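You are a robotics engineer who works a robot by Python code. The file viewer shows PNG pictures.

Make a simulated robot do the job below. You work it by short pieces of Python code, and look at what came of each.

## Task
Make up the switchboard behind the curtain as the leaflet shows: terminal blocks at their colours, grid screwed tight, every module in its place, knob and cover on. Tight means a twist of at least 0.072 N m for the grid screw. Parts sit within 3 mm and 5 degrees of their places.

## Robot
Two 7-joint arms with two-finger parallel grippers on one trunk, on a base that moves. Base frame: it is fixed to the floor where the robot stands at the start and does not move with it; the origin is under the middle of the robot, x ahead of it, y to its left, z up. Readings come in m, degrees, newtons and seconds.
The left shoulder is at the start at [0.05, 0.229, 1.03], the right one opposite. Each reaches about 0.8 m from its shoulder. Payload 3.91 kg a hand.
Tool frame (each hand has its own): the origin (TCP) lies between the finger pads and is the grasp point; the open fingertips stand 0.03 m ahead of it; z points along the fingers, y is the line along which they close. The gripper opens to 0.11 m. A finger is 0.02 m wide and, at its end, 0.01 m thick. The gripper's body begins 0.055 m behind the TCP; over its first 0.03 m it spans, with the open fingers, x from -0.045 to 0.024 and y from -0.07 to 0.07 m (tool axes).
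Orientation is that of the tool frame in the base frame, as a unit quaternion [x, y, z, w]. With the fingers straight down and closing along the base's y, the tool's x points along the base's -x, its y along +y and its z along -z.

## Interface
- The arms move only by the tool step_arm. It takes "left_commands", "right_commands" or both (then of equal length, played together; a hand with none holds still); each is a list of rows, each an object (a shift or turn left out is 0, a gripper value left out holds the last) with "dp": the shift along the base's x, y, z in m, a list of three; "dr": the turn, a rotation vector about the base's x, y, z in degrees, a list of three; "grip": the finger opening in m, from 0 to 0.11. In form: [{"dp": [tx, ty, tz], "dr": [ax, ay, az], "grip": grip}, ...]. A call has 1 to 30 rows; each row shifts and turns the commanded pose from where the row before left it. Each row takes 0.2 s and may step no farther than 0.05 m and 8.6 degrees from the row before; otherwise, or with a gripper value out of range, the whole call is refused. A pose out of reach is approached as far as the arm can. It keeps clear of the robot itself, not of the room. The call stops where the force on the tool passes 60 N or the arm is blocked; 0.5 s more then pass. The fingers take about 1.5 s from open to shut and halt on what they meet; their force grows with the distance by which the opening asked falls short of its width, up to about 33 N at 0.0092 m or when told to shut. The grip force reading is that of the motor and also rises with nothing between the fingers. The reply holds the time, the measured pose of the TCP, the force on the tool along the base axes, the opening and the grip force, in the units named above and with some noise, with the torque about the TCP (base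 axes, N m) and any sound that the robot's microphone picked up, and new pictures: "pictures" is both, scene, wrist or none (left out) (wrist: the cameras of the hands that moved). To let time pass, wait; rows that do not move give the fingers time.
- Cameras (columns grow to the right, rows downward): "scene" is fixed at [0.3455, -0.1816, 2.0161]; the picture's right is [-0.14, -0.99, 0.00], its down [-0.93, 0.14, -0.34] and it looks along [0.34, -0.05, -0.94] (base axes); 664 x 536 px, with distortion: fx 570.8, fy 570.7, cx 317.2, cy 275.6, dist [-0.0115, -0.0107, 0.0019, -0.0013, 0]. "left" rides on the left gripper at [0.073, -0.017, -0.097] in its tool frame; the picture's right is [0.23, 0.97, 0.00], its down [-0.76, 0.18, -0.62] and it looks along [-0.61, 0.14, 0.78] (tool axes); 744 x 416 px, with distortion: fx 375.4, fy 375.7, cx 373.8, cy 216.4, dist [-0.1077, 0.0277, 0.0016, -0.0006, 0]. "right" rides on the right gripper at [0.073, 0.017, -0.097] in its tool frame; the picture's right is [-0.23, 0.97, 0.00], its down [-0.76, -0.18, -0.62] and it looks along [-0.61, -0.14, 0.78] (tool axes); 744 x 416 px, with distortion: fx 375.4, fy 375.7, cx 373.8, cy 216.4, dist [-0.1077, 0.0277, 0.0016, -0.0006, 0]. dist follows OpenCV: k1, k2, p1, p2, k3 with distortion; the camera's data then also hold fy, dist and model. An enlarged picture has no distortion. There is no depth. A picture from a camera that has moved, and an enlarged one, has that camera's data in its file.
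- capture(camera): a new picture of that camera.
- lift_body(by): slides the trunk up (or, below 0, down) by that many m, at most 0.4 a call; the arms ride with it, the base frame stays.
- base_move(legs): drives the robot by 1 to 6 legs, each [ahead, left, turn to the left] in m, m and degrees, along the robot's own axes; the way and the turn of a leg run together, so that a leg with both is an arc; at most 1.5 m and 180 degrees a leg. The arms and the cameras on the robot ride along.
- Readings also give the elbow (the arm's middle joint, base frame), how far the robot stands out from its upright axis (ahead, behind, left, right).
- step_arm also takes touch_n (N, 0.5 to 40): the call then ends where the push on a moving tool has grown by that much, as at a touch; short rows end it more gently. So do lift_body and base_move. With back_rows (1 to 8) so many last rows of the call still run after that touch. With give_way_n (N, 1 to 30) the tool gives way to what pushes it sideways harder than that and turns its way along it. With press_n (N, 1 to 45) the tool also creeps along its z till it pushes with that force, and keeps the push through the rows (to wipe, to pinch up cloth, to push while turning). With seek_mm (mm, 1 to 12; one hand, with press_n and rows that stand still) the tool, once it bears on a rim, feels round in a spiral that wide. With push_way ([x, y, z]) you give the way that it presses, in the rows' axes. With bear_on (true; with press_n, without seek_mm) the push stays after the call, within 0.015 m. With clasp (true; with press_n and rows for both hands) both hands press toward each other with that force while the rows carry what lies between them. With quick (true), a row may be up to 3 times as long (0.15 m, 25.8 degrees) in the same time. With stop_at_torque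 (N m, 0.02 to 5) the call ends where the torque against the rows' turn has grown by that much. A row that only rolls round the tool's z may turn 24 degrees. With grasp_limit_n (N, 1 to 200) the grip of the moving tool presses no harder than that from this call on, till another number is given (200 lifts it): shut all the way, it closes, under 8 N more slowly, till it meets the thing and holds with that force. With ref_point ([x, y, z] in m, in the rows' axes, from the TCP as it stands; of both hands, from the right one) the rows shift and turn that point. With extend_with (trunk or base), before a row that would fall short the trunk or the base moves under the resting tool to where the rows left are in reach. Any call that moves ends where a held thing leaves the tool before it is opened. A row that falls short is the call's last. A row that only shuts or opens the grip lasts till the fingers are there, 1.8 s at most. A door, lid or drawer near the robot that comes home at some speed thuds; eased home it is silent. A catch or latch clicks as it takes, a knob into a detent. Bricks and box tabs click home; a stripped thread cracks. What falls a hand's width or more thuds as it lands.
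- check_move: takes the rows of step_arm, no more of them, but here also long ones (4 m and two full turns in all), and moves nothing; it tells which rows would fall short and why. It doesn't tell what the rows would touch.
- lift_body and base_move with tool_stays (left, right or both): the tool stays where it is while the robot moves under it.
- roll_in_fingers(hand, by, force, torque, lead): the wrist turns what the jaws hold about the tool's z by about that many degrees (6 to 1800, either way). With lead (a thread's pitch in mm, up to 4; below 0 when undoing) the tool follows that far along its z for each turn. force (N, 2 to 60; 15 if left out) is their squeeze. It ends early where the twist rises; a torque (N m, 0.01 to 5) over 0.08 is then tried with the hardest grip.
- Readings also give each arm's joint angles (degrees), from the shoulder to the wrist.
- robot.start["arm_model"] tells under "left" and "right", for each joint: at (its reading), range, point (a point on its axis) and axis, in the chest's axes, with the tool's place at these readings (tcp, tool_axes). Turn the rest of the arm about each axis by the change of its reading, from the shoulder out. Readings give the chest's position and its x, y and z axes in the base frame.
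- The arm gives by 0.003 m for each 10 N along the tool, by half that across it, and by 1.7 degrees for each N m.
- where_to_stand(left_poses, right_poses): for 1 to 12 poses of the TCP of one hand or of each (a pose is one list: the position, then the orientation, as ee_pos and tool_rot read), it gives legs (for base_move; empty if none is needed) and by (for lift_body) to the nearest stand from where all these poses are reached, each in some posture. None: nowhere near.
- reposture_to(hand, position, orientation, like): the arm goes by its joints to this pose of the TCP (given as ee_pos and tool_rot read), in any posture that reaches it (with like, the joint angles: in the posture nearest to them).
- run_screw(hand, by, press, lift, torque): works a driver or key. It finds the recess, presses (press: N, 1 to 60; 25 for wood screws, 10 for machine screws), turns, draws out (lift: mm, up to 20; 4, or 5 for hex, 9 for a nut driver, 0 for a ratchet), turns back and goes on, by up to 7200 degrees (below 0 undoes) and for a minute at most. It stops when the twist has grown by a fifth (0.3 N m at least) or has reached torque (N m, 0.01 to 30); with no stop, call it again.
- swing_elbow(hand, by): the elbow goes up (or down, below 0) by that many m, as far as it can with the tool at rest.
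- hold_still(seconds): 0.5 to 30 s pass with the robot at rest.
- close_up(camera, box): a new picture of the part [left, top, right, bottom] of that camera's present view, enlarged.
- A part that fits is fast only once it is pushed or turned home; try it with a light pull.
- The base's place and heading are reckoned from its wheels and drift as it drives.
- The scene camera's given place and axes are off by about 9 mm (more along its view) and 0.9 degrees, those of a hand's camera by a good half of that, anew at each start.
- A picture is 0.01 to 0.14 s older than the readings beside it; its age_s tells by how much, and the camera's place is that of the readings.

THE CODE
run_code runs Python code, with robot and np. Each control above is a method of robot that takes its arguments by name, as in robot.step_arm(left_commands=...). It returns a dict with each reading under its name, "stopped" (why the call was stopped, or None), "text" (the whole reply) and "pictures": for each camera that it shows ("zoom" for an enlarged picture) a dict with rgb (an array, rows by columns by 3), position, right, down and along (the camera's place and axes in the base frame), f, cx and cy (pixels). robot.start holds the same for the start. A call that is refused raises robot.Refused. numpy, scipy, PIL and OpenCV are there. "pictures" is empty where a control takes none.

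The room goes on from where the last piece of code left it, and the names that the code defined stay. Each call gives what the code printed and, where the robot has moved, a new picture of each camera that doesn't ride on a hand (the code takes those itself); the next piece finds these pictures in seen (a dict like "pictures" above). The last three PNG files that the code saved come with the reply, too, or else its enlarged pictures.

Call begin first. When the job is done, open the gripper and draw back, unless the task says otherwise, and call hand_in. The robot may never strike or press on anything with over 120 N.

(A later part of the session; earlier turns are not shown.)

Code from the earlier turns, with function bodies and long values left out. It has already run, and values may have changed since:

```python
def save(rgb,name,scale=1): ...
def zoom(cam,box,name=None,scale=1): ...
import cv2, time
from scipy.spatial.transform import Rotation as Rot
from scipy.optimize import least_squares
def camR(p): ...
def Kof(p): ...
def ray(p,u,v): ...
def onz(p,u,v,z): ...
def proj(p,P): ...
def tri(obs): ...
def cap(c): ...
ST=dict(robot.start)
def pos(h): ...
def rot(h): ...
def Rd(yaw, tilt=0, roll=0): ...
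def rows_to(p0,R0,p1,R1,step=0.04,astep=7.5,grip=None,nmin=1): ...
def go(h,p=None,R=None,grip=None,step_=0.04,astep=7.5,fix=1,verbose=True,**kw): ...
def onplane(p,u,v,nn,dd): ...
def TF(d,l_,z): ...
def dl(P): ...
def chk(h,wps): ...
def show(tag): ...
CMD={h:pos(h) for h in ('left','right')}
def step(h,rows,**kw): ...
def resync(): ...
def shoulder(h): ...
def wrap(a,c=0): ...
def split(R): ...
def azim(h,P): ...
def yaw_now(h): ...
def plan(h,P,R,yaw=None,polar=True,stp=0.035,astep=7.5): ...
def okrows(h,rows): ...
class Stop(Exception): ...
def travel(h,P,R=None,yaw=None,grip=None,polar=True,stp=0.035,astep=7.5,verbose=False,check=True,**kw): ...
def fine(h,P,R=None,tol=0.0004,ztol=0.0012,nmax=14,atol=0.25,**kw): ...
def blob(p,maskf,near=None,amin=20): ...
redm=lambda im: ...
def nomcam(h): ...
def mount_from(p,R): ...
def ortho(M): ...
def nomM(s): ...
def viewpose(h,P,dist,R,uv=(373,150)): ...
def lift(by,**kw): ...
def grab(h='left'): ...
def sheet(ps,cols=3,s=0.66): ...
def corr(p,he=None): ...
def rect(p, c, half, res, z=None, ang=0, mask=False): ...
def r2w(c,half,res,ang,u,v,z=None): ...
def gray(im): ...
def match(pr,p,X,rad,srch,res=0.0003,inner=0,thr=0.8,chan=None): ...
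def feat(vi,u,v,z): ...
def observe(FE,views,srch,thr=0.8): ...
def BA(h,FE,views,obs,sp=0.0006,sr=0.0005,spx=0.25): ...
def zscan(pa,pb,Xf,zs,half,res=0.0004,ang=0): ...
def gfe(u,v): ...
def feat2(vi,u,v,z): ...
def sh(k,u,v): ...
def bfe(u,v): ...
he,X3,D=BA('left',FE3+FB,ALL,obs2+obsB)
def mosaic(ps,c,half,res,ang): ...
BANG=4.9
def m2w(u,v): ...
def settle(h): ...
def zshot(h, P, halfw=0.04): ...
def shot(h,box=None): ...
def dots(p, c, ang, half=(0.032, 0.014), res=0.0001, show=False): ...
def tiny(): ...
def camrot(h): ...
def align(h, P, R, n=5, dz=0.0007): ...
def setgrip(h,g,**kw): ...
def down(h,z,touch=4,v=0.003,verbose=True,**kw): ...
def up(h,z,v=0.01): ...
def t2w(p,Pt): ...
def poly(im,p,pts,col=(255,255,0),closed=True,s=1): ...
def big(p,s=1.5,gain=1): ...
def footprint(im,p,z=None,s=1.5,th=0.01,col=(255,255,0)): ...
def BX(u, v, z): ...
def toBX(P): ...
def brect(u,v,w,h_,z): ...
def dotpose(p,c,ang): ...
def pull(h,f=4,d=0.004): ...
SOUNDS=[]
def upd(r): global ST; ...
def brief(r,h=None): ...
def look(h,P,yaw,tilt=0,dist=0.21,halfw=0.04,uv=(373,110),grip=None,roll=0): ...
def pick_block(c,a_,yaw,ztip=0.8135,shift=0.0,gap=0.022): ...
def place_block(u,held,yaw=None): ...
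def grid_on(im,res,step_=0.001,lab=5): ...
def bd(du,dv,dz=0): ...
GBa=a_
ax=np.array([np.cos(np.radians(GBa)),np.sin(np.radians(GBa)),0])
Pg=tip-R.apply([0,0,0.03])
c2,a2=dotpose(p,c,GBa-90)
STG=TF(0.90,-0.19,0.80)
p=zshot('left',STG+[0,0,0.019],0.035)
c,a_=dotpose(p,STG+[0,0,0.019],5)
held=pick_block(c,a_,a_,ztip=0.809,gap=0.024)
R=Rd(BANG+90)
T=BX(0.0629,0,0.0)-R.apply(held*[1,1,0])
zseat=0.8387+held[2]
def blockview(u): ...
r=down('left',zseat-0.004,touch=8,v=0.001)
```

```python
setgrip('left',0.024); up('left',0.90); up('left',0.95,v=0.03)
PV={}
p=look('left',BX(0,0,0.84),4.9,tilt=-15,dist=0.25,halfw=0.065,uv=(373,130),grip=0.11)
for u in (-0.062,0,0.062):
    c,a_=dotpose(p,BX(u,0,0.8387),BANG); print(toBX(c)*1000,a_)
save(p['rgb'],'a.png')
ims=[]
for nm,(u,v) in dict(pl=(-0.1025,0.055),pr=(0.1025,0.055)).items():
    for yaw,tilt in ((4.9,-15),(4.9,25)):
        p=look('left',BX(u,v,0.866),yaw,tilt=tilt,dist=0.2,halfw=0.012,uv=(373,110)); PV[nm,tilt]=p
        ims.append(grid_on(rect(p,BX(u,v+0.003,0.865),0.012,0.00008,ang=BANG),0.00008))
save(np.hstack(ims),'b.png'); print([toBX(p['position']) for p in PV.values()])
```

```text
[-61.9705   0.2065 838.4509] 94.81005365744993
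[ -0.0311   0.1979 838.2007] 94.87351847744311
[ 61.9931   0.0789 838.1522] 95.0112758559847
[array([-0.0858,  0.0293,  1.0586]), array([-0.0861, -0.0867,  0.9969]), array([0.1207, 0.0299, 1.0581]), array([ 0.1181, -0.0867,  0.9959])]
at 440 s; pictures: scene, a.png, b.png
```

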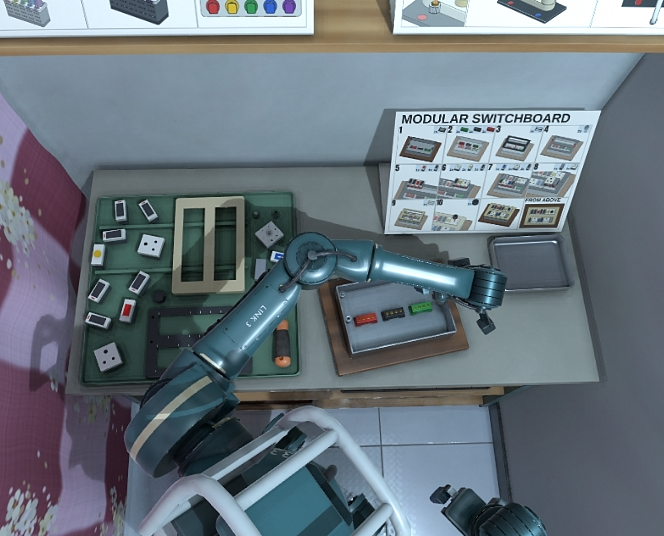

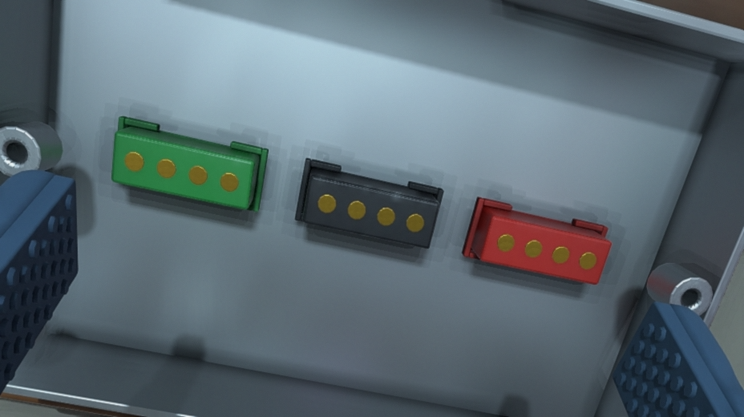

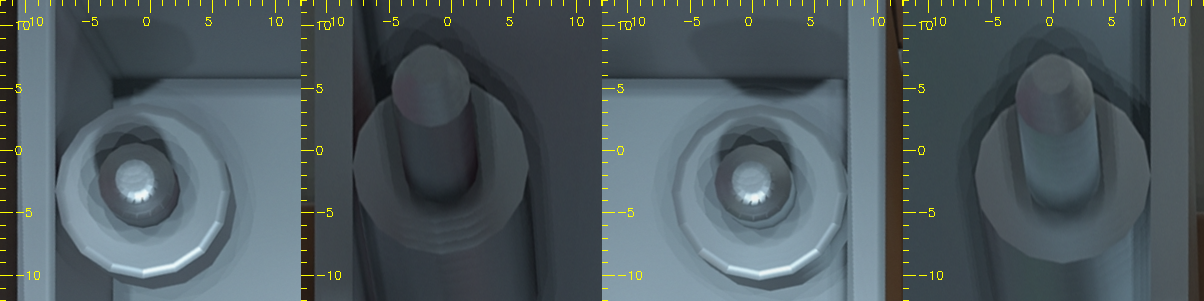

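```python
Tk=X3[5:25]; gc=Tk.mean(0); u_,s_,vt=np.linalg.svd((Tk-gc)[:,:2]); dv=Tk[0::5].mean(0)-Tk[4::5].mean(0); GANG=np.degrees(np.arctan2(dv[1],dv[0]))-90
a=np.radians(GANG); print(gc,GANG,((Tk-gc)@np.array([np.cos(a),np.sin(a),0])).reshape(4,5).mean(1))
TICK=np.array([[u,v,0] for v in (0.0630,0.0093,-0.0093,-0.0630) for u in np.arange(-4,5)*0.0225])
def frameR(ang): a=np.radians(ang); return Rot.from_matrix(np.array([[np.sin(a),-np.cos(a),0],[np.cos(a),np.sin(a),0],[0,0,1]]).T)
def find_ticks(p,c,Rg,srch=0.004,excl=None):
    g=gray(np.asarray(p['rgb'])); out=[]; res=0.0001; n_=int((srch+0.003)/res)
    U,W=np.meshgrid(np.arange(-n_,n_+1)*res,np.arange(-n_,n_+1)*res); H_,W_=g.shape
    T=np.zeros((71,31),np.float32); T[10:61,11:20]=1; T=cv2.GaussianBlur(T,(0,0),3)
    for i,t in enumerate(TICK):
        if excl is not None and excl(t): continue
        P=c+Rg.apply(np.c_[t[0]+U.ravel(),t[1]+W.ravel(),0*U.ravel()])
        Q=(P-p['position'])@camR(p)
        if (Q[:,2]<0.02).any() or (np.hypot(Q[:,0],Q[:,1])>1.3*Q[:,2]).any(): continue
        uv=proj(p,P).reshape(U.shape+(2,)).astype(np.float32); m=uv[n_,n_]
        if not(4<m[0]<W_-4 and 4<m[1]<H_-4): continue
        I=cv2.remap(g,uv[...,0],uv[...,1],cv2.INTER_CUBIC,borderMode=cv2.BORDER_REPLICATE)
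        s=np.sign(t[1])*(1 if abs(t[1])>0.03 else -1)   # +v side is away from the window when s>0
        Tm=T[6:65]
        C=cv2.matchTemplate(I,Tm,cv2.TM_CCOEFF_NORMED); j,k=np.unravel_index(C.argmax(),C.shape)
        if C[j,k]<0.75 or min(j,k)<1 or j>=C.shape[0]-1 or k>=C.shape[1]-1: continue
        w=I[j:j+59,k:k+31]; 
        if w.max()-np.percentile(w,20)<20: continue
        w=np.clip(w-(np.percentile(w,20)*0.6+0.4*w.max()),0,None); yy,xx=np.mgrid[:59,:31]
        x=k+(w*xx).sum()/w.sum(); y=j+(w*yy).sum()/w.sum()
        Pw=c+Rg.apply([t[0]+(x-n_)*res,t[1]+(y-n_)*res,0]); out.append((i,proj(p,Pw)[0]))
    return out
def fit_grid(p,c,Rg,free_rot='z',srch=0.004,verbose=True,fixz=False):
    for it in range(2):
        ob=find_ticks(p,c,Rg,srch if it==0 else 0.0015)
        if len(ob)<3: return None
        ids=[i for i,_ in ob]; uv=np.array([x for _,x in ob])
        def mk(x): return c+x[:3]*[1,1,0 if fixz else 1],Rot.from_rotvec(x[3:]*([0,0,1] if free_rot=='z' else [1,1,1] if free_rot=='all' else [0,0,0]))*Rg
        def rs(x): cc,RR=mk(x); return np.r_[(proj(p,cc+RR.apply(TICK[ids]))-uv).ravel()*375/p['f'],x*0.01]
        s=least_squares(rs,np.zeros(6),loss='soft_l1',f_scale=0.15,x_scale=0.001); c,Rg=mk(s.x)
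    if verbose: print('ticks',len(ob),'rms px',s.fun[:-6].std().round(3))
    return c,Rg,len(ob),s.fun[:-6].std()
def ang_of(Rg): v=Rg.apply([0,1,0]); return np.degrees(np.arctan2(v[1],v[0]))
travel('left',TF(0.8,-0.1,0.95),Rd(85),yaw=85,grip=0.045)
lift(0.17); print(ST['chest position'])
R=Rd(GANG+90)
travel('left',TF(0.8,-0.1,0.95),R,yaw=85)
print(okrows('left',plan('left',[gc[0],gc[1],0.90],R,85)),okrows('left',plan('left',[gc[0],gc[1],0.835],R,85)))
```

```text
[0.6709 0.0126 0.8074] -4.993685065549286 [ 0.0628  0.0093 -0.0093 -0.0628]
[0.2681, -0.0957, 1.2813]
(True, 'every row is in reach') (True, 'every row is in reach')
at 447 s; pictures: scene
```

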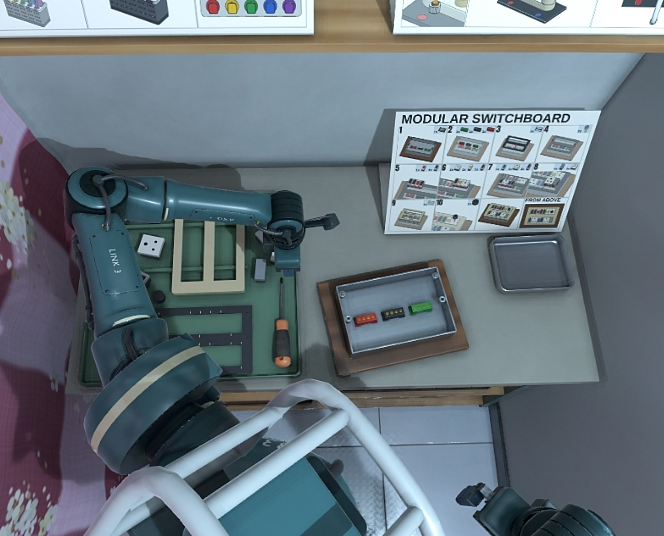

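```python
TICK=np.array([[u,v,0] for v in (0.0628,0.0093,-0.0093,-0.0628) for u in np.arange(-4,5)*0.0225])
travel('left',[gc[0],gc[1],0.90],R,yaw=85,stp=0.025); print(dl(ST['left_elbow']),ST['left_joint angles'])
print(align('left',[gc[0],gc[1],0.87],R,n=4))
p=corr(shot('left')); f=fit_grid(p,gc,frameR(GANG)); print(f[0],ang_of(f[1]))
im=big(p); footprint(im,p,0.807)
for q in proj(p,f[0]+f[1].apply(TICK)): cv2.circle(im,tuple(np.round((q+0.5)*1.5).astype(int).tolist()),6,(255,0,0),1)
save(im,'a.png')
```

```text
[0.6585 0.3111 1.296 ] [60.9, 102.7, -117.2, 135.4, -132.8, 49.6, 5.3]
(array([ 0.999 , -0.9425,  0.8368]), array([-0.0755,  0.1361,  0.3242]))
ticks 23 rms px 0.454
[0.672  0.0119 0.8082] -4.990332646666401
at 454 s; pictures: scene, a.png
```

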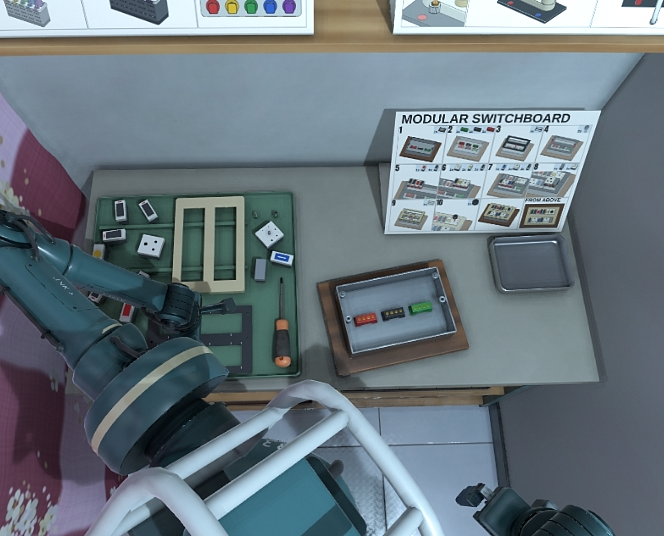

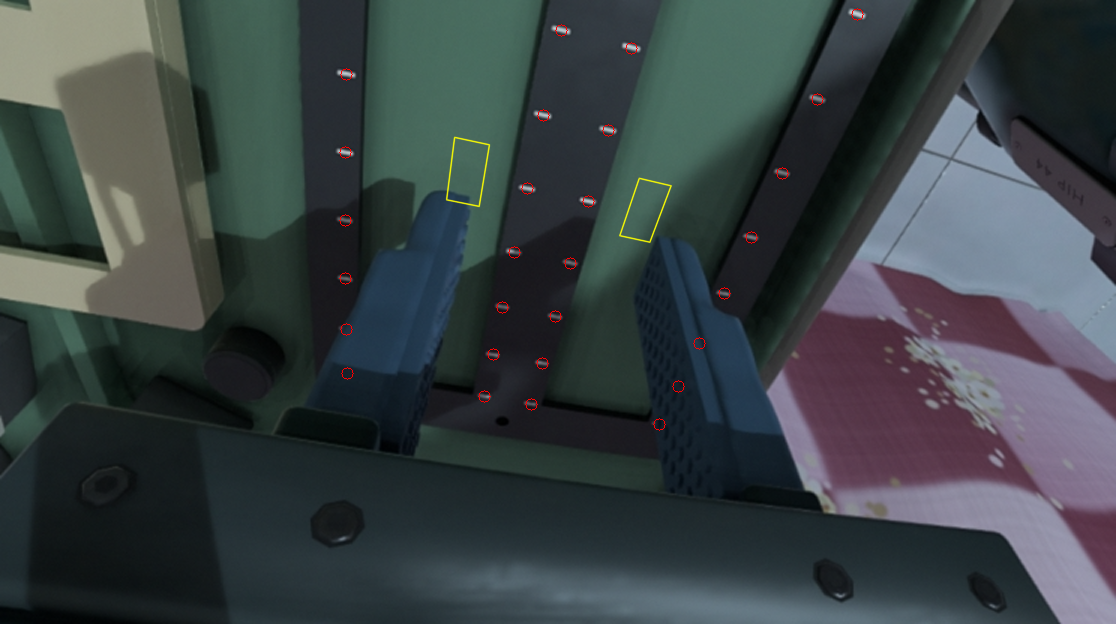

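```python
setgrip('left',0.036)
print(align('left',[gc[0]+0.0003,gc[1],0.845],R,n=3))
r=down('left',0.831,touch=3,v=0.001)
r=setgrip('left',0.0,grasp_limit_n=200); print(brief(r,'left'))
p=corr(shot('left')); f=fit_grid(p,gc,frameR(GANG),'all'); print(f[0],f[1].as_euler('zyx',degrees=True),p['Rt'].inv().apply(f[0]-p['tcpm'])*1000)
up('left',0.85,v=0.002); r=upd(robot.hold_still(seconds=1)); print(brief(r,'left'))
p=corr(shot('left')); f=fit_grid(p,p['tcpm']+[0,0,-0.027],frameR(GANG),'all'); save(p['rgb'],'a.png',1.3); print(f[0],f[1].as_euler('zyx',degrees=True),p['Rt'].inv().apply(f[0]-p['tcpm'])*1000)
```

```text
(array([ 0.309 , -0.5015, -0.6452]), array([-0.1859,  0.1732, -0.2466]))
l: p=[0.6722 0.0104 0.8354] F=[-0.4, -0.4, 0.3] T=[0.01, 0.0, 0.0] gap=0.0356 gf=0.0 t=461.9 stop=stopped in row 14 (left hand): the force on the tool changed by as much as  
l: p=[0.6723 0.0103 0.8356] F=[-1.0, -0.3, 1.3] T=[0.1, -0.12, 0.02] gap=0.0259 gf=33.4 t=463.2 stop=None 
ticks 22 rms px 0.351
[0.6717 0.0128 0.808 ] [-95.0071  -0.035    0.2586] [-0.8404 -0.1148 26.4194]
l: p=[0.6714 0.0114 0.8486] F=[-0.1, 0.7, -0.7] T=[0.02, -0.03, 0.01] gap=0.0259 gf=32.5 t=466.1 stop=None 
ticks 22 rms px 0.363
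[0.6719 0.0137 0.8215] [-94.8491  -0.1225   0.1637] [-0.8509 -0.1163 26.4467]
at 466 s; pictures: scene, a.png
```

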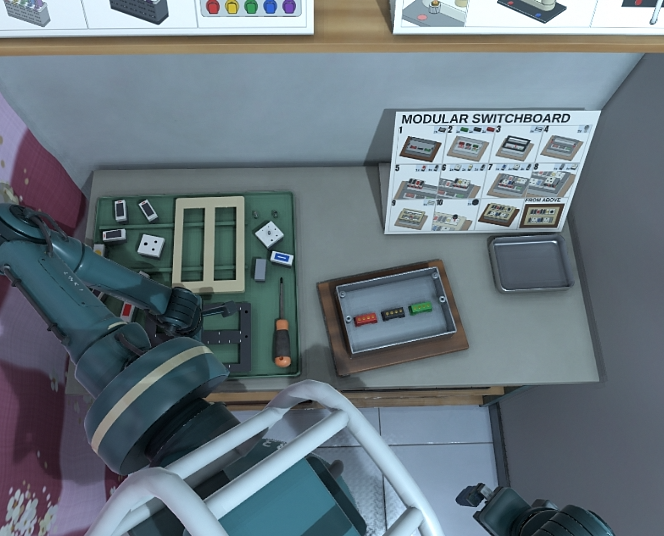

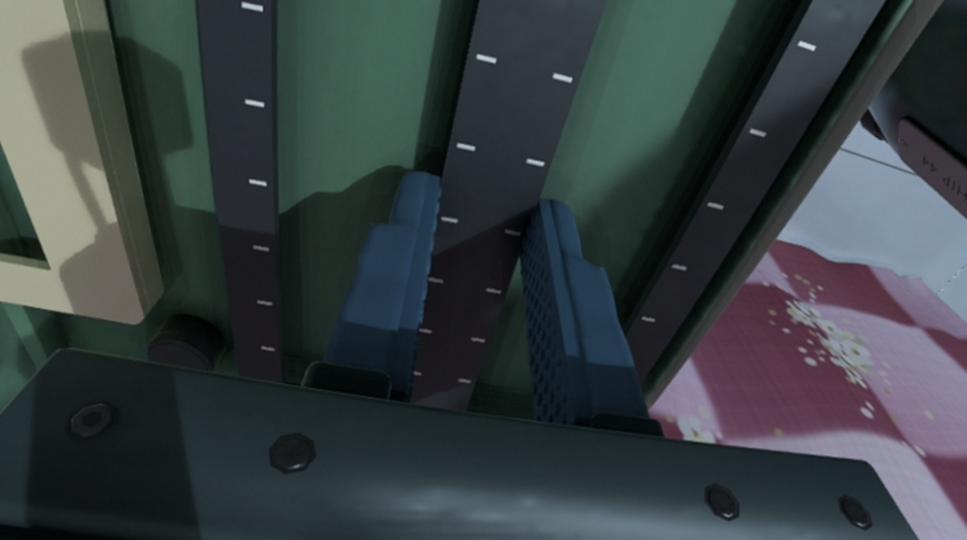

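```python
up('left',0.89,v=0.008)
R=Rd(BANG+90)
travel('left',[0.70,-0.12,0.925],Rd(90),yaw=90,stp=0.012)
travel('left',BX(0,0,0.925),R,yaw=95,stp=0.015); settle('left')
p=corr(shot('left')); f=fit_grid(p,p['tcpm']+[0,0,-0.0265],frameR(BANG),'all'); gh=p['Rt'].inv().apply(f[0]-p['tcpm']); Rh=p['Rt'].inv()*f[1]; print(gh*1000,(R*Rh*frameR(BANG).inv()).as_rotvec(degrees=True))
Rt_=frameR(BANG)*Rh.inv(); T=BX(0.0003,0.0002,0.868)-Rt_.apply(gh); print(T)
print(align('left',T+[0,0,0.013],Rt_,n=6))
p=corr(shot('left')); f=fit_grid(p,p['tcpm']+[0,0,-0.0265],frameR(BANG),'all'); print(toBX(f[0])*1000,ang_of(f[1]))
save(p['rgb'],'a.png',1.3)
```

```text
l: p=[ 0.6993 -0.1176  0.9249] F=[-0.2, -0.4, -0.5] T=[0.01, 0.0, 0.02] gap=0.0 gf=25.5 t=470.8 stop=stopped in row 13 (left hand): the held thing left the tool; the commanded   err=2.5
Traceback (most recent call last):
  File "code59", line 4, in <module>
    travel('left',[0.70,-0.12,0.925],Rd(90),yaw=90,stp=0.012)
    ~~~~~~^^^^^^^^^^^^^^^^^^^^^^^^^^^^^^^^^^^^^^^^^^^^^^^^^^^
  File "code19", line 59, in travel
    if r['stopped'] and 'touch_n' not in kw: raise Stop(r['stopped'])
                                             ^^^^^^^^^^^^^^^^^^^^^^^^
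Stop: stopped in row 13 (left hand): the held thing left the tool; the commanded pose is now the measured one
at 471 s; pictures: scene
```

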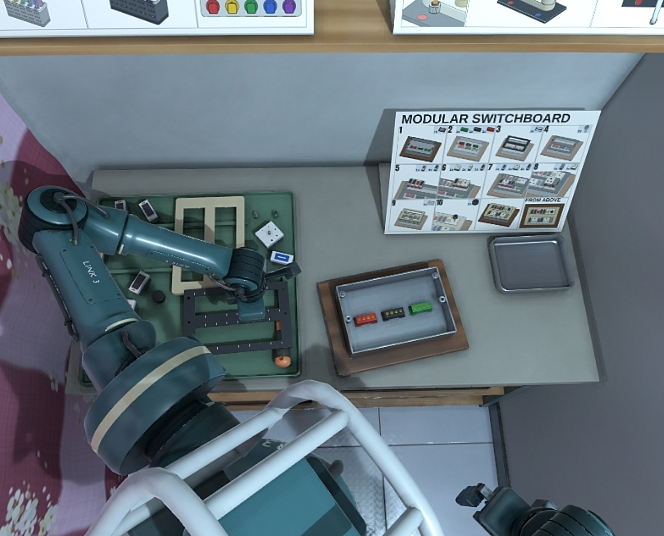

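```python
setgrip('left',0.11)
travel('left',[0.74,-0.12,0.97],Rd(90,0),yaw=90); settle('left')
p1=corr(shot('left')); save(p1['rgb'],'a.png',1.3)
travel('left',TF(0.76,-0.2,0.95),Rd(90,15),yaw=90); settle('left')
p2=corr(shot('left')); save(p2['rgb'],'b.png',1.3)
zoom('scene',[160,250,320,385],'c.png',1.4)
```

```text
at 477 s; pictures: scene, a.png, b.png, c.png
```

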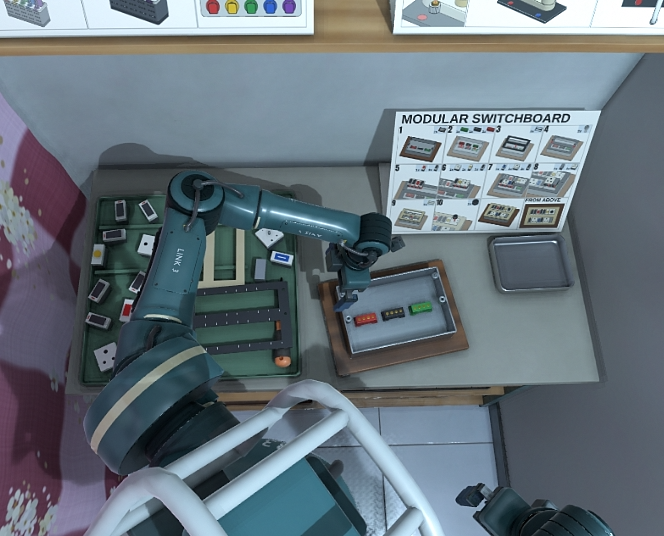

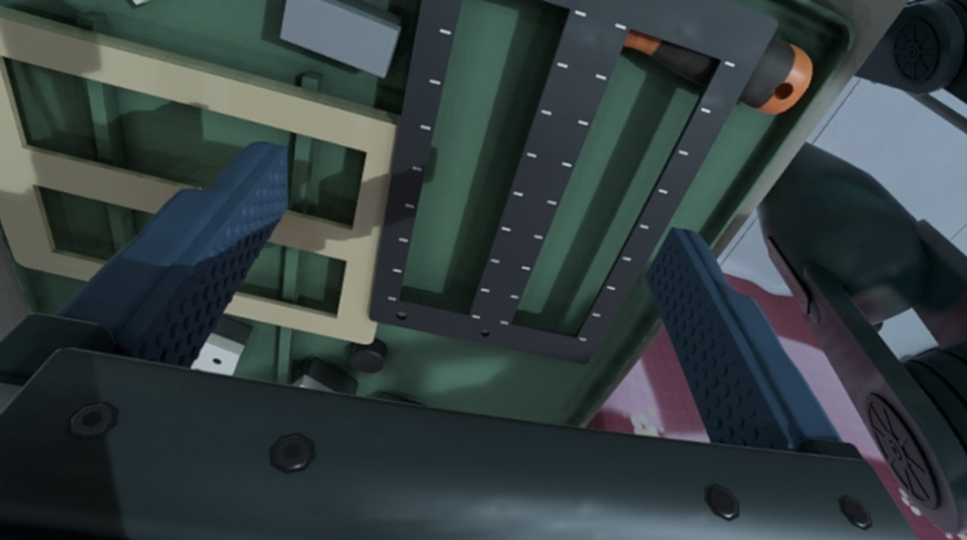

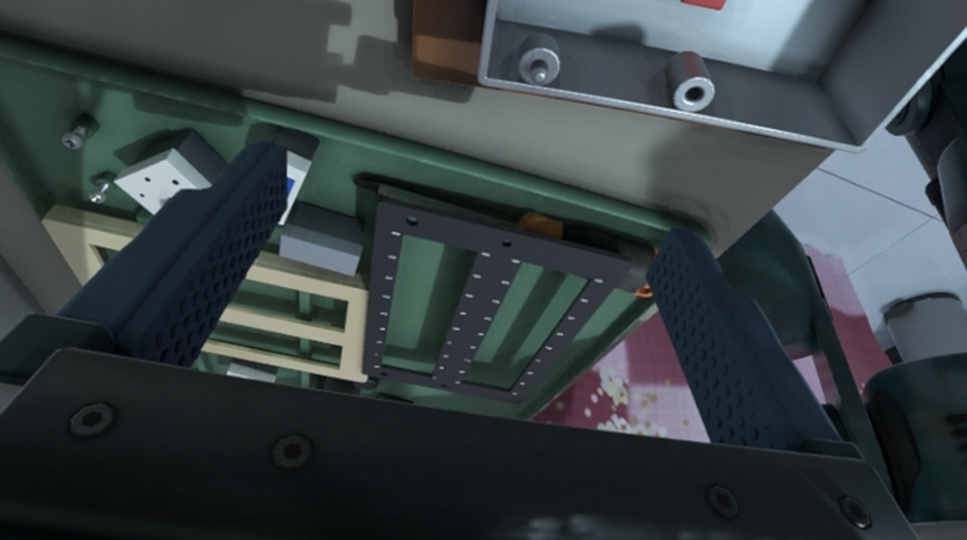

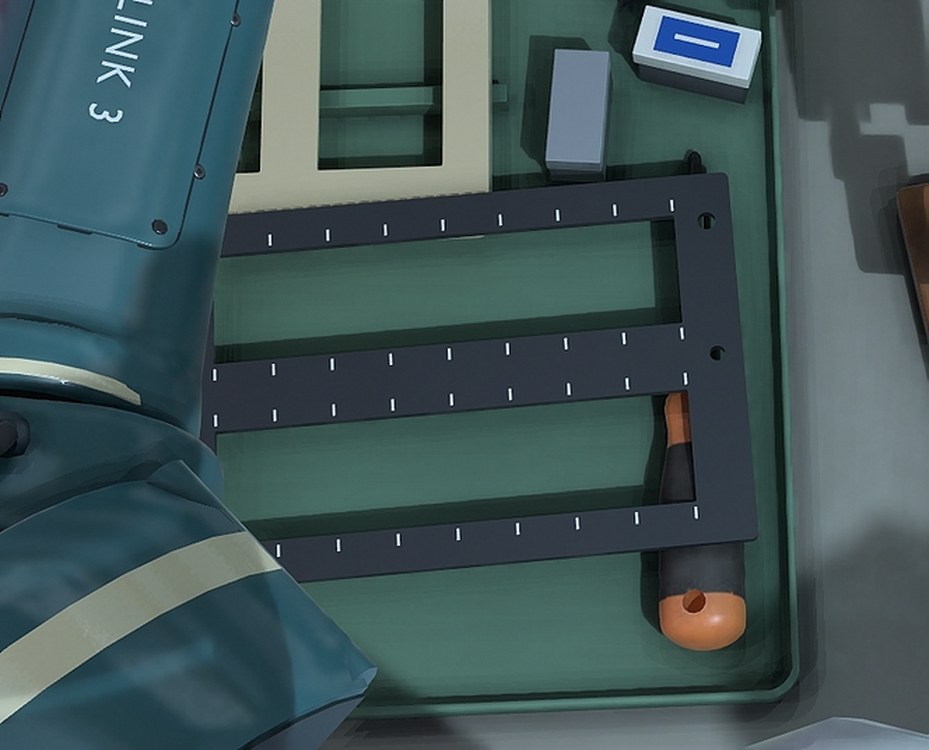

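```python
def pnp_grid(p,pts):
    ids=[i for i,_ in pts]; uv=np.array([x for _,x in pts],float)
    def rs(x): return (proj(p,x[:3]+(Rot.from_rotvec(x[3:])*frameR(0)).apply(TICK[ids]))-uv).ravel()
    s=least_squares(rs,[0.7,-0.08,0.83,0,0,0]); print(s.fun.std()); return s.x[:3],Rot.from_rotvec(s.x[3:])*frameR(0)
pts=[(8-1,(445,31)),(0,(393,299)),(17,(581,13)),(26,(621,27)),(35,(729,64)),(27,(583,339)),(9,(477,316)),(18,(504,323))]
pts=[(i,((u+0.5)/1.3-0.5,(v+0.5)/1.3-0.5)) for i,(u,v) in pts]
c,Rg=pnp_grid(p1,pts); print(c,Rg.as_euler('zyx',degrees=True))
f=fit_grid(p1,c,Rg,'all'); print(f[0],ang_of(f[1]),f[1].apply([0,0,1]))
f2=fit_grid(p2,f[0],f[1],'all'); print(f2[0],ang_of(f2[1]),f2[1].apply([0,0,1]))
gc2,Rg2=f[0],f[1]
R=Rg2*Rh0.inv() if 'Rh0' in globals() else Rg2*frameR(0).inv()*Rd(90)
travel('left',gc2-R.apply([0,0,0.07]),R,yaw=90,grip=0.04); setgrip('left',0.04)
print(align('left',gc2-R.apply([0,0,0.05]),R,n=3))
p=corr(shot('left')); f=fit_grid(p,gc2,Rg2,'all'); print(f[0],ang_of(f[1]),f[1].apply([0,0,1]))
im=big(p,1.3); footprint(im,p,gc2[2],s=1.3); save(im,'a.png')
```

```text
0.3730875907704032
[ 0.7027 -0.0737  0.8357] [-91.7168   1.681    0.1792]
ticks 33 rms px 0.141
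[ 0.7031 -0.0738  0.8362] -1.7504983558218985 [ 0.0317 -0.0025  0.9995]
Traceback (most recent call last):
  File "code61", line 10, in <module>
    f2=fit_grid(p2,f[0],f[1],'all'); print(f2[0],ang_of(f2[1]),f2[1].apply([0,0,1]))
                                           ~~^^^
TypeError: 'NoneType' object is not subscriptable
at 477 s; pictures: none, as the robot has not moved
```

```python
gc2,Rg2=f[0],f[1]
R=Rg2*frameR(0).inv()*Rd(90)
travel('left',gc2-R.apply([0,0,0.08]),R,yaw=90,grip=0.04); setgrip('left',0.04)
print(align('left',gc2-R.apply([0,0,0.05]),R,n=3))
p=corr(shot('left')); f=fit_grid(p,gc2,Rg2,'all'); print(f[0],ang_of(f[1]),f[1].apply([0,0,1]))
im=big(p,1.3); footprint(im,p,gc2[2],s=1.3); save(im,'a.png')
```

```text
(array([-0.4415,  1.9333, -0.2179]), array([-0.0805, -0.2323, -0.1309]))
ticks 24 rms px 0.195
[ 0.7023 -0.0739  0.8349] -1.6281167555808382 [ 0.0315 -0.002   0.9995]
at 483 s; pictures: scene, a.png
```

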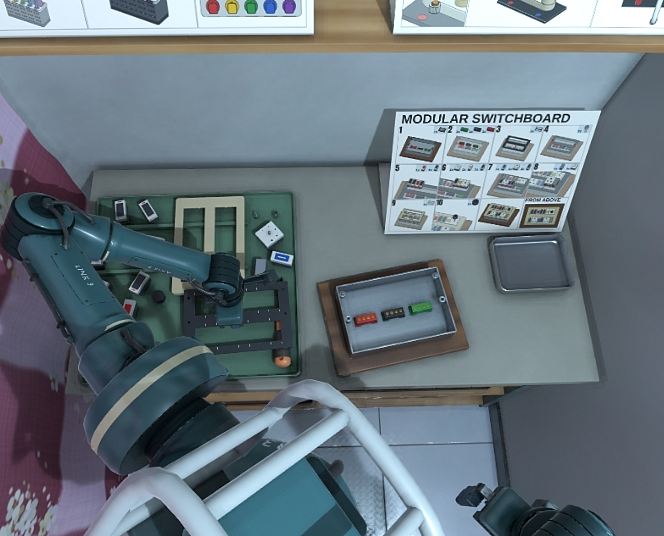

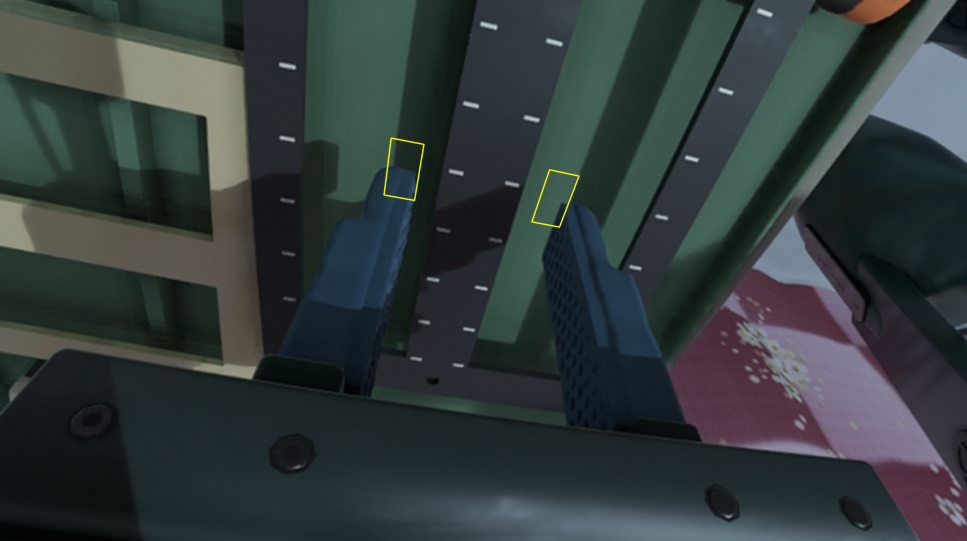

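```python
gc2=(gc2+f[0])/2; Rg2=f[1]; R=Rg2*frameR(0).inv()*Rd(90)
Pg=gc2-R.apply([0,0,0.012])
print(align('left',gc2-R.apply([0,0,0.04]),R,n=3))
r=travel('left',Pg,R,polar=False,stp=0.003,touch_n=3,verbose=True)
r=setgrip('left',0.0,grasp_limit_n=200); print(brief(r,'left'))
def gridheld(z=0.012):
    global gh,Rh
    p=corr(shot('left')); f=fit_grid(p,t2w(p,gh),p['Rt']*Rh,'all',verbose=False); gh=p['Rt'].inv().apply(f[0]-p['tcpm']); Rh=p['Rt'].inv()*f[1]
    print('held',gh*1000,(Rd(90)*Rh*frameR(0).inv()).as_rotvec(degrees=True),f[2],round(f[3],2),ST['left_finger_gap']); return p,f
gh=np.array([0,0,0.012]); Rh=Rd(90).inv()*frameR(0)
gridheld()
up('left',0.87,v=0.004); gridheld()
up('left',0.905,v=0.006); gridheld()
travel('left',[0.70,-0.13,0.905],Rd(92),yaw=90,stp=0.008); p,f=gridheld(); save(p['rgb'],'a.png')
```

```text
(array([-0.6909,  0.2117, -0.9546]), array([0.0947, 0.247 , 0.109 ]))
l: p=[ 0.704  -0.0743  0.8474] F=[-0.5, 0.5, 0.6] T=[0.03, -0.02, -0.01] gap=0.0402 gf=0.0 t=488.4 stop=None  err=1.0
l: p=[ 0.7039 -0.0743  0.8474] F=[0.2, -0.2, 1.0] T=[0.0, 0.01, 0.01] gap=0.0262 gf=33.4 t=489.7 stop=None 
held [ 0.6492 -0.0313 12.2008] [-0.0789 -0.3347 -0.2006] 22 0.56 0.0262
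held [ 0.6383 -0.0359 12.2114] [-0.0718 -0.3116 -0.1769] 22 0.53 0.0262
held [ 0.6412 -0.0228 12.2075] [-0.0659 -0.3174 -0.1663] 22 0.49 0.0262
held [ 0.6534 -0.0428 12.1939] [-0.0806 -0.2966 -0.1555] 22 0.41 0.0262
at 495 s; pictures: scene, a.png
```

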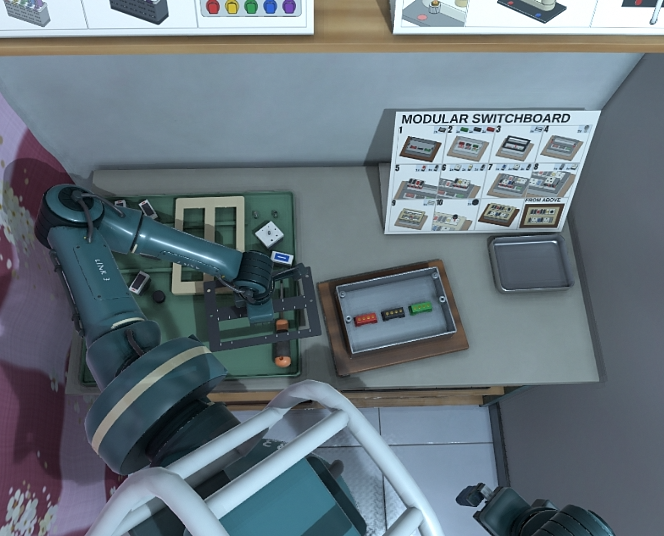

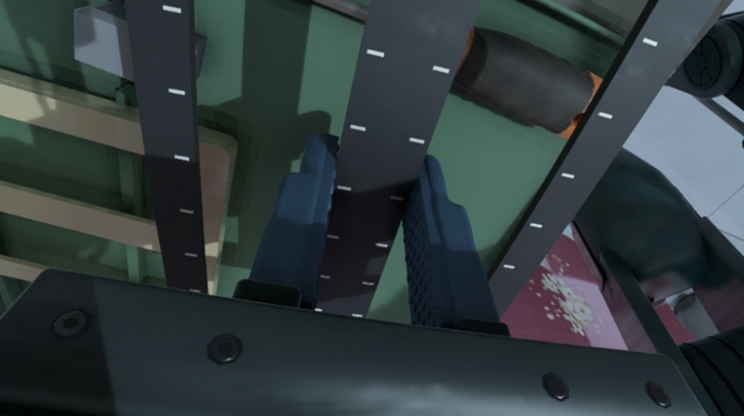

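```python
up('left',0.915,v=0.005)
R=Rd(BANG+90)
travel('left',BX(0,0,0.915),R,yaw=95,stp=0.012); settle('left'); gridheld()
Rt_=frameR(BANG)*Rh.inv(); T=BX(0.0003,0.0002,0.868)-Rt_.apply(gh); print(T)
travel('left',T+[0,0,0.02],Rt_,stp=0.005,polar=False)
print(align('left',T+[0,0,0.013],Rt_,n=6))
p,f=gridheld(); print(toBX(f[0])*1000,ang_of(f[1]),f[1].apply([0,0,1]))
save(p['rgb'],'a.png',1.0)
zoom('scene',[325,255,470,370],'b.png',1.2)
```

```text
held [ 0.6326 -0.0616 12.2222] [-0.0899 -0.2787 -0.1161] 22 0.45 0.0262
[ 0.6723 -0.4092  0.8802]
(array([0.2043, 0.1864, 0.1677]), array([ 0.0545,  0.1192, -0.0299]))
held [ 0.6277 -0.0577 12.2218] [-0.0882 -0.2904 -0.1036] 22 0.53 0.0262
[  0.1406   0.4401 881.1689] 4.942517339169192 [-0.0023  0.0009  1.    ]
at 508 s; pictures: scene, a.png, b.png
```

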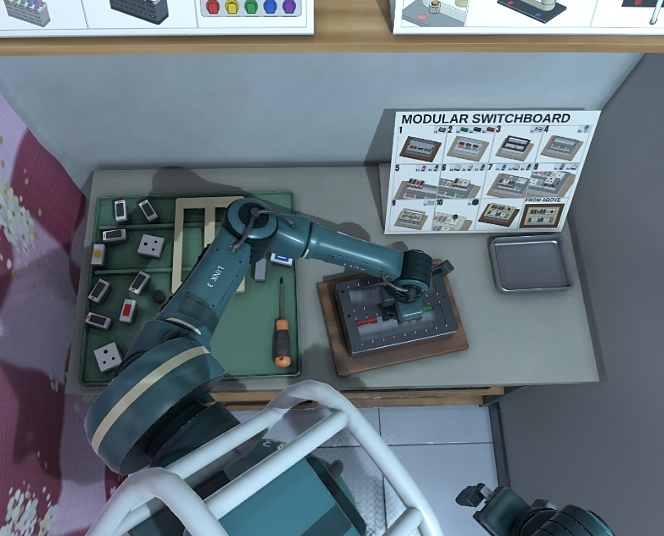

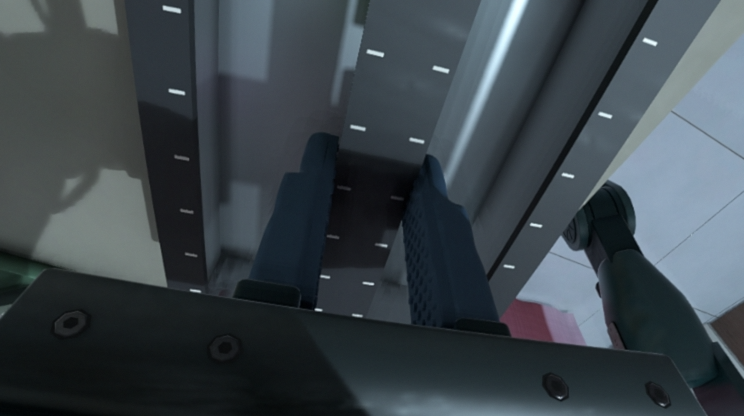

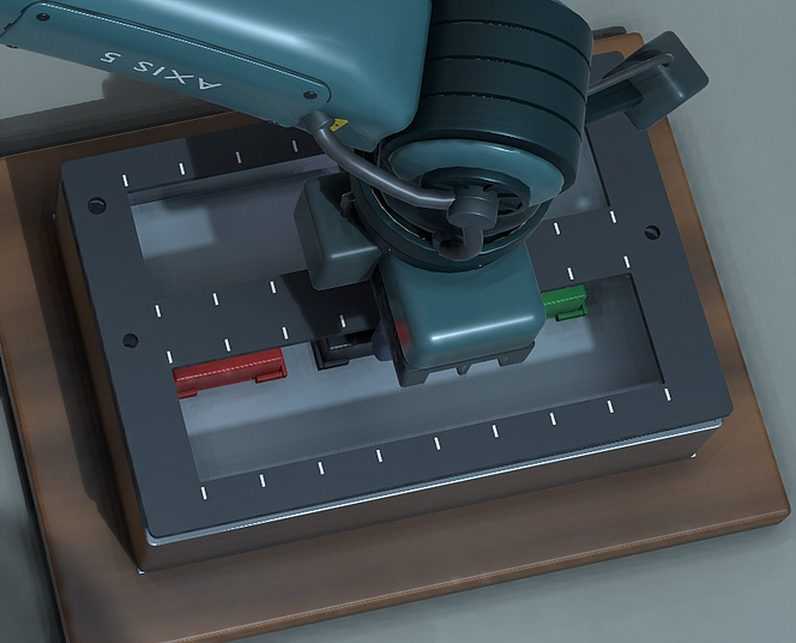

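```python
r=down('left',T[2]-0.003,touch=4,v=0.001)
p,f=gridheld(); print(toBX(f[0])*1000,ang_of(f[1]),f[1].apply([0,0,1]))
zoom('scene',[325,255,470,370],'b.png',1.2);
```

```text
l: p=[ 0.6726 -0.4088  0.882 ] F=[0.2, 0.2, 0.1] T=[0.06, 0.05, 0.02] gap=0.0262 gf=33.1 t=512.0 stop=stopped in row 16 (left hand): the force on the tool changed by as much as  
held [ 0.6394 -0.0543 12.2115] [-0.0874 -0.2641 -0.0818] 22 0.5 0.0262
[  0.3154   0.718  869.6145] 5.01718575617214 [-0.0006 -0.0011  1.    ]
at 512 s; pictures: scene, b.png
```

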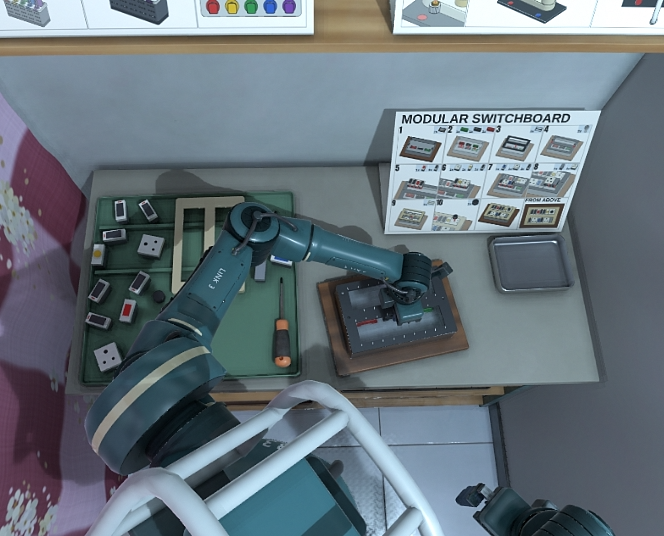

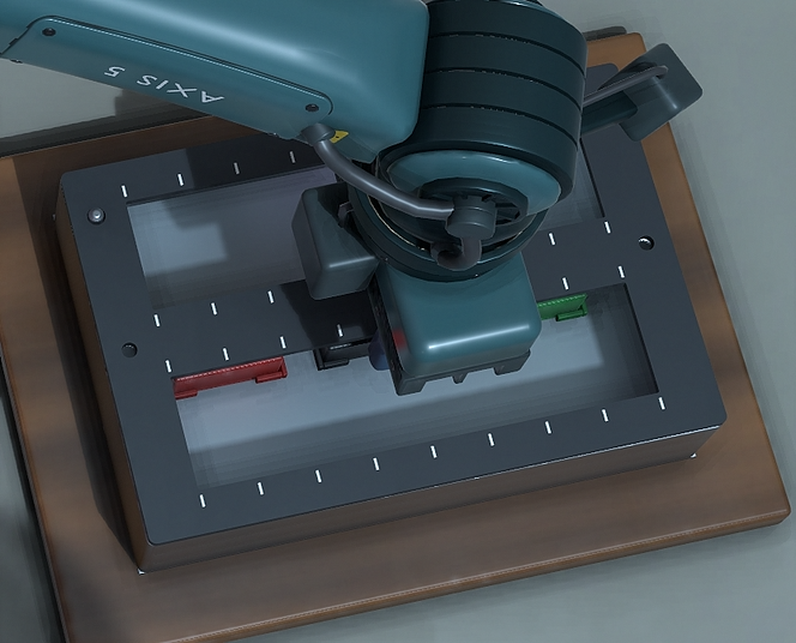

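```python
r=down('left',CMD['left'][2]-0.005,touch=9,v=0.001)
p,f=gridheld(); print(toBX(f[0])*1000,ang_of(f[1]),f[1].apply([0,0,1]))
setgrip('left',0.04); up('left',0.92,v=0.006); up('left',0.96,v=0.02)
lift(-0.12); 
```

```text
l: p=[ 0.6725 -0.4088  0.882 ] F=[0.4, 1.8, 7.7] T=[0.14, 0.14, -0.02] gap=0.0262 gf=32.9 t=513.3 stop=None 
held [ 0.6387 -0.0707 12.2064] [-0.0482 -0.2217 -0.0699] 22 0.53 0.0262
[  0.337    0.6255 869.6427] 4.9811393389996494 [-0.    -0.001  1.   ]
at 520 s; pictures: scene
```

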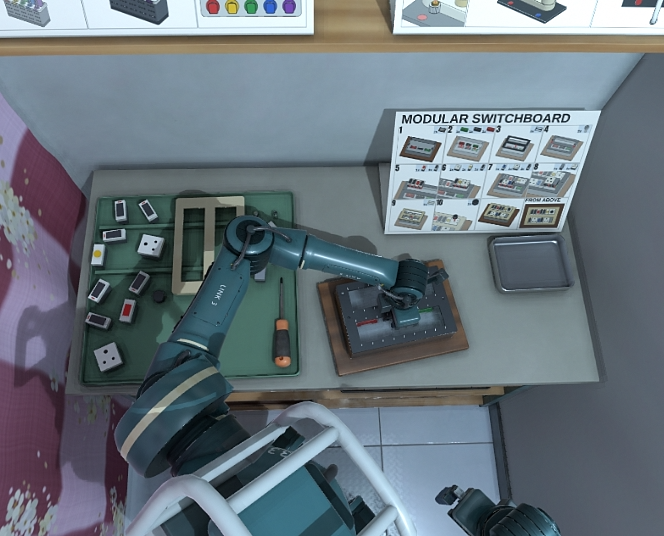

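```python
fits=[]; ims=[]; HV={}
for nm,(u,v),yaw in [('l',(-0.103,0),95),('pl',(-0.103,0.055),50),('pr',(0.103,0.055),5),('r',(0.103,0),-40)]:
    p=look('left',BX(u,v,0.868),yaw,tilt=-19,dist=0.2,halfw=0.012,uv=(373,110),grip=0.11); HV[nm]=p
    q=corr(shot('left')); f=fit_grid(q,BX(0,0,0.8685),frameR(BANG),'all'); fits.append(f); print(toBX(f[0])*1000,ang_of(f[1]),f[1].apply([0,0,1]),toBX(p['position']))
    ims.append(grid_on(np.clip(rect(p,f[0]+f[1].apply([u,v,0]),0.008,0.00005,ang=BANG)*1.3,0,255),0.00005))
for yaw in (5,95,185):
    R=Rd(yaw,-15); travel('left',viewpose('left',BX(0,0,0.868),0.22,R,uv=(373,140)),R,yaw=yaw)
    for k in range(2):
        step('left',[{'dp':[0,0,0.001*(1 if k%2 else -1)]}]*2+[{}])
        q=corr(shot('left')); f=fit_grid(q,BX(0,0,0.8685),frameR(BANG),'all',verbose=False); fits.append(f); print(toBX(f[0])*1000,ang_of(f[1]),f[1].apply([0,0,1]),f[2:])
print(toBX(np.mean([f[0] for f in fits],0))*1000,np.mean([ang_of(f[1]) for f in fits]))
save(np.hstack(ims),'a.png')
```

```text
l: p=[ 0.6589 -0.2786  0.9408] F=[-1.5, 0.2, 0.8] T=[-0.02, -0.01, 0.0] gap=0.11 gf=0.1 t=521.5 stop=None  err=11.0
Traceback (most recent call last):
  File "code67", line 5, in <module>
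    q=corr(shot('left')); f=fit_grid(q,BX(0,0,0.8685),frameR(BANG),'all'); fits.append(f); print(toBX(f[0])*1000,ang_of(f[1]),f[1].apply([0,0,1]),toBX(p['position']))
                                                                                                      ~^^^
TypeError: 'NoneType' object is not subscriptable
at 522 s; pictures: scene, 806_zoom.png
```

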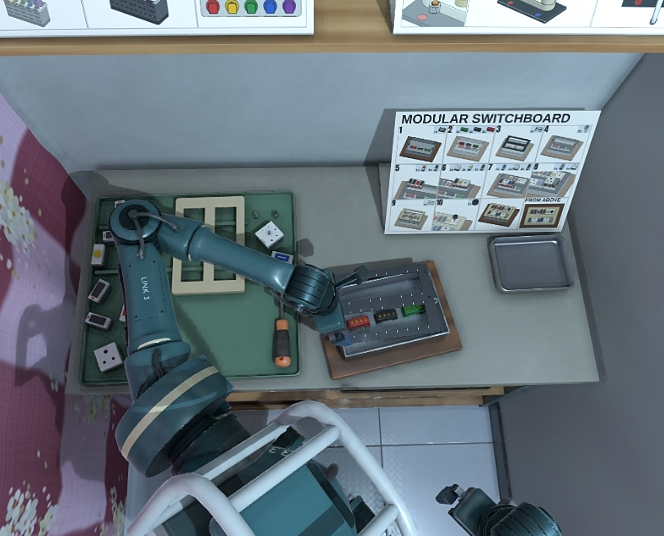

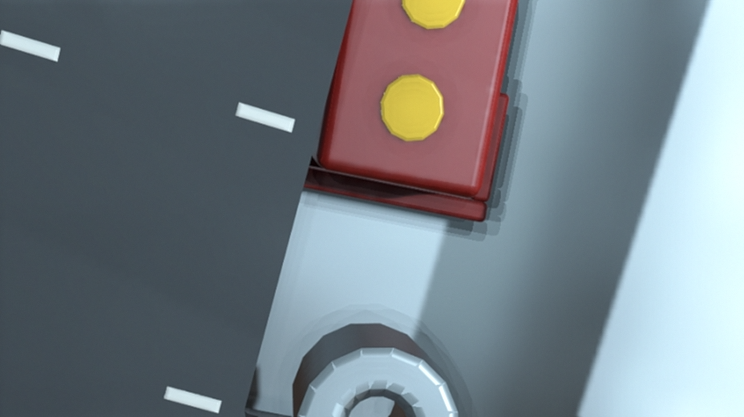

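```python
print(brief({}), ST['chest position'], SOUNDS)
p=corr(shot('left')); save(p['rgb'],'a.png',1.4)
zoom('scene',[300,240,480,390],'b.png',1.6);
```

```text
l: p=[ 0.6588 -0.2785  0.9409] F=[-0.2, -0.4, 0.3] T=[0.01, -0.02, -0.02] gap=0.11 gf=0.2 r: p=[ 0.2588 -0.4125  1.1353] F=[0.4, -0.1, 1.3] T=[-0.01, 0.0, 0.03] gap=0.1099 gf=0.1 t=522.1 stop=None  [0.2694, -0.0957, 1.1605] [(315.1, 'snap'), (356.0, 'snap'), (424.3, 'snap')]
at 522 s; pictures: a.png, b.png
```

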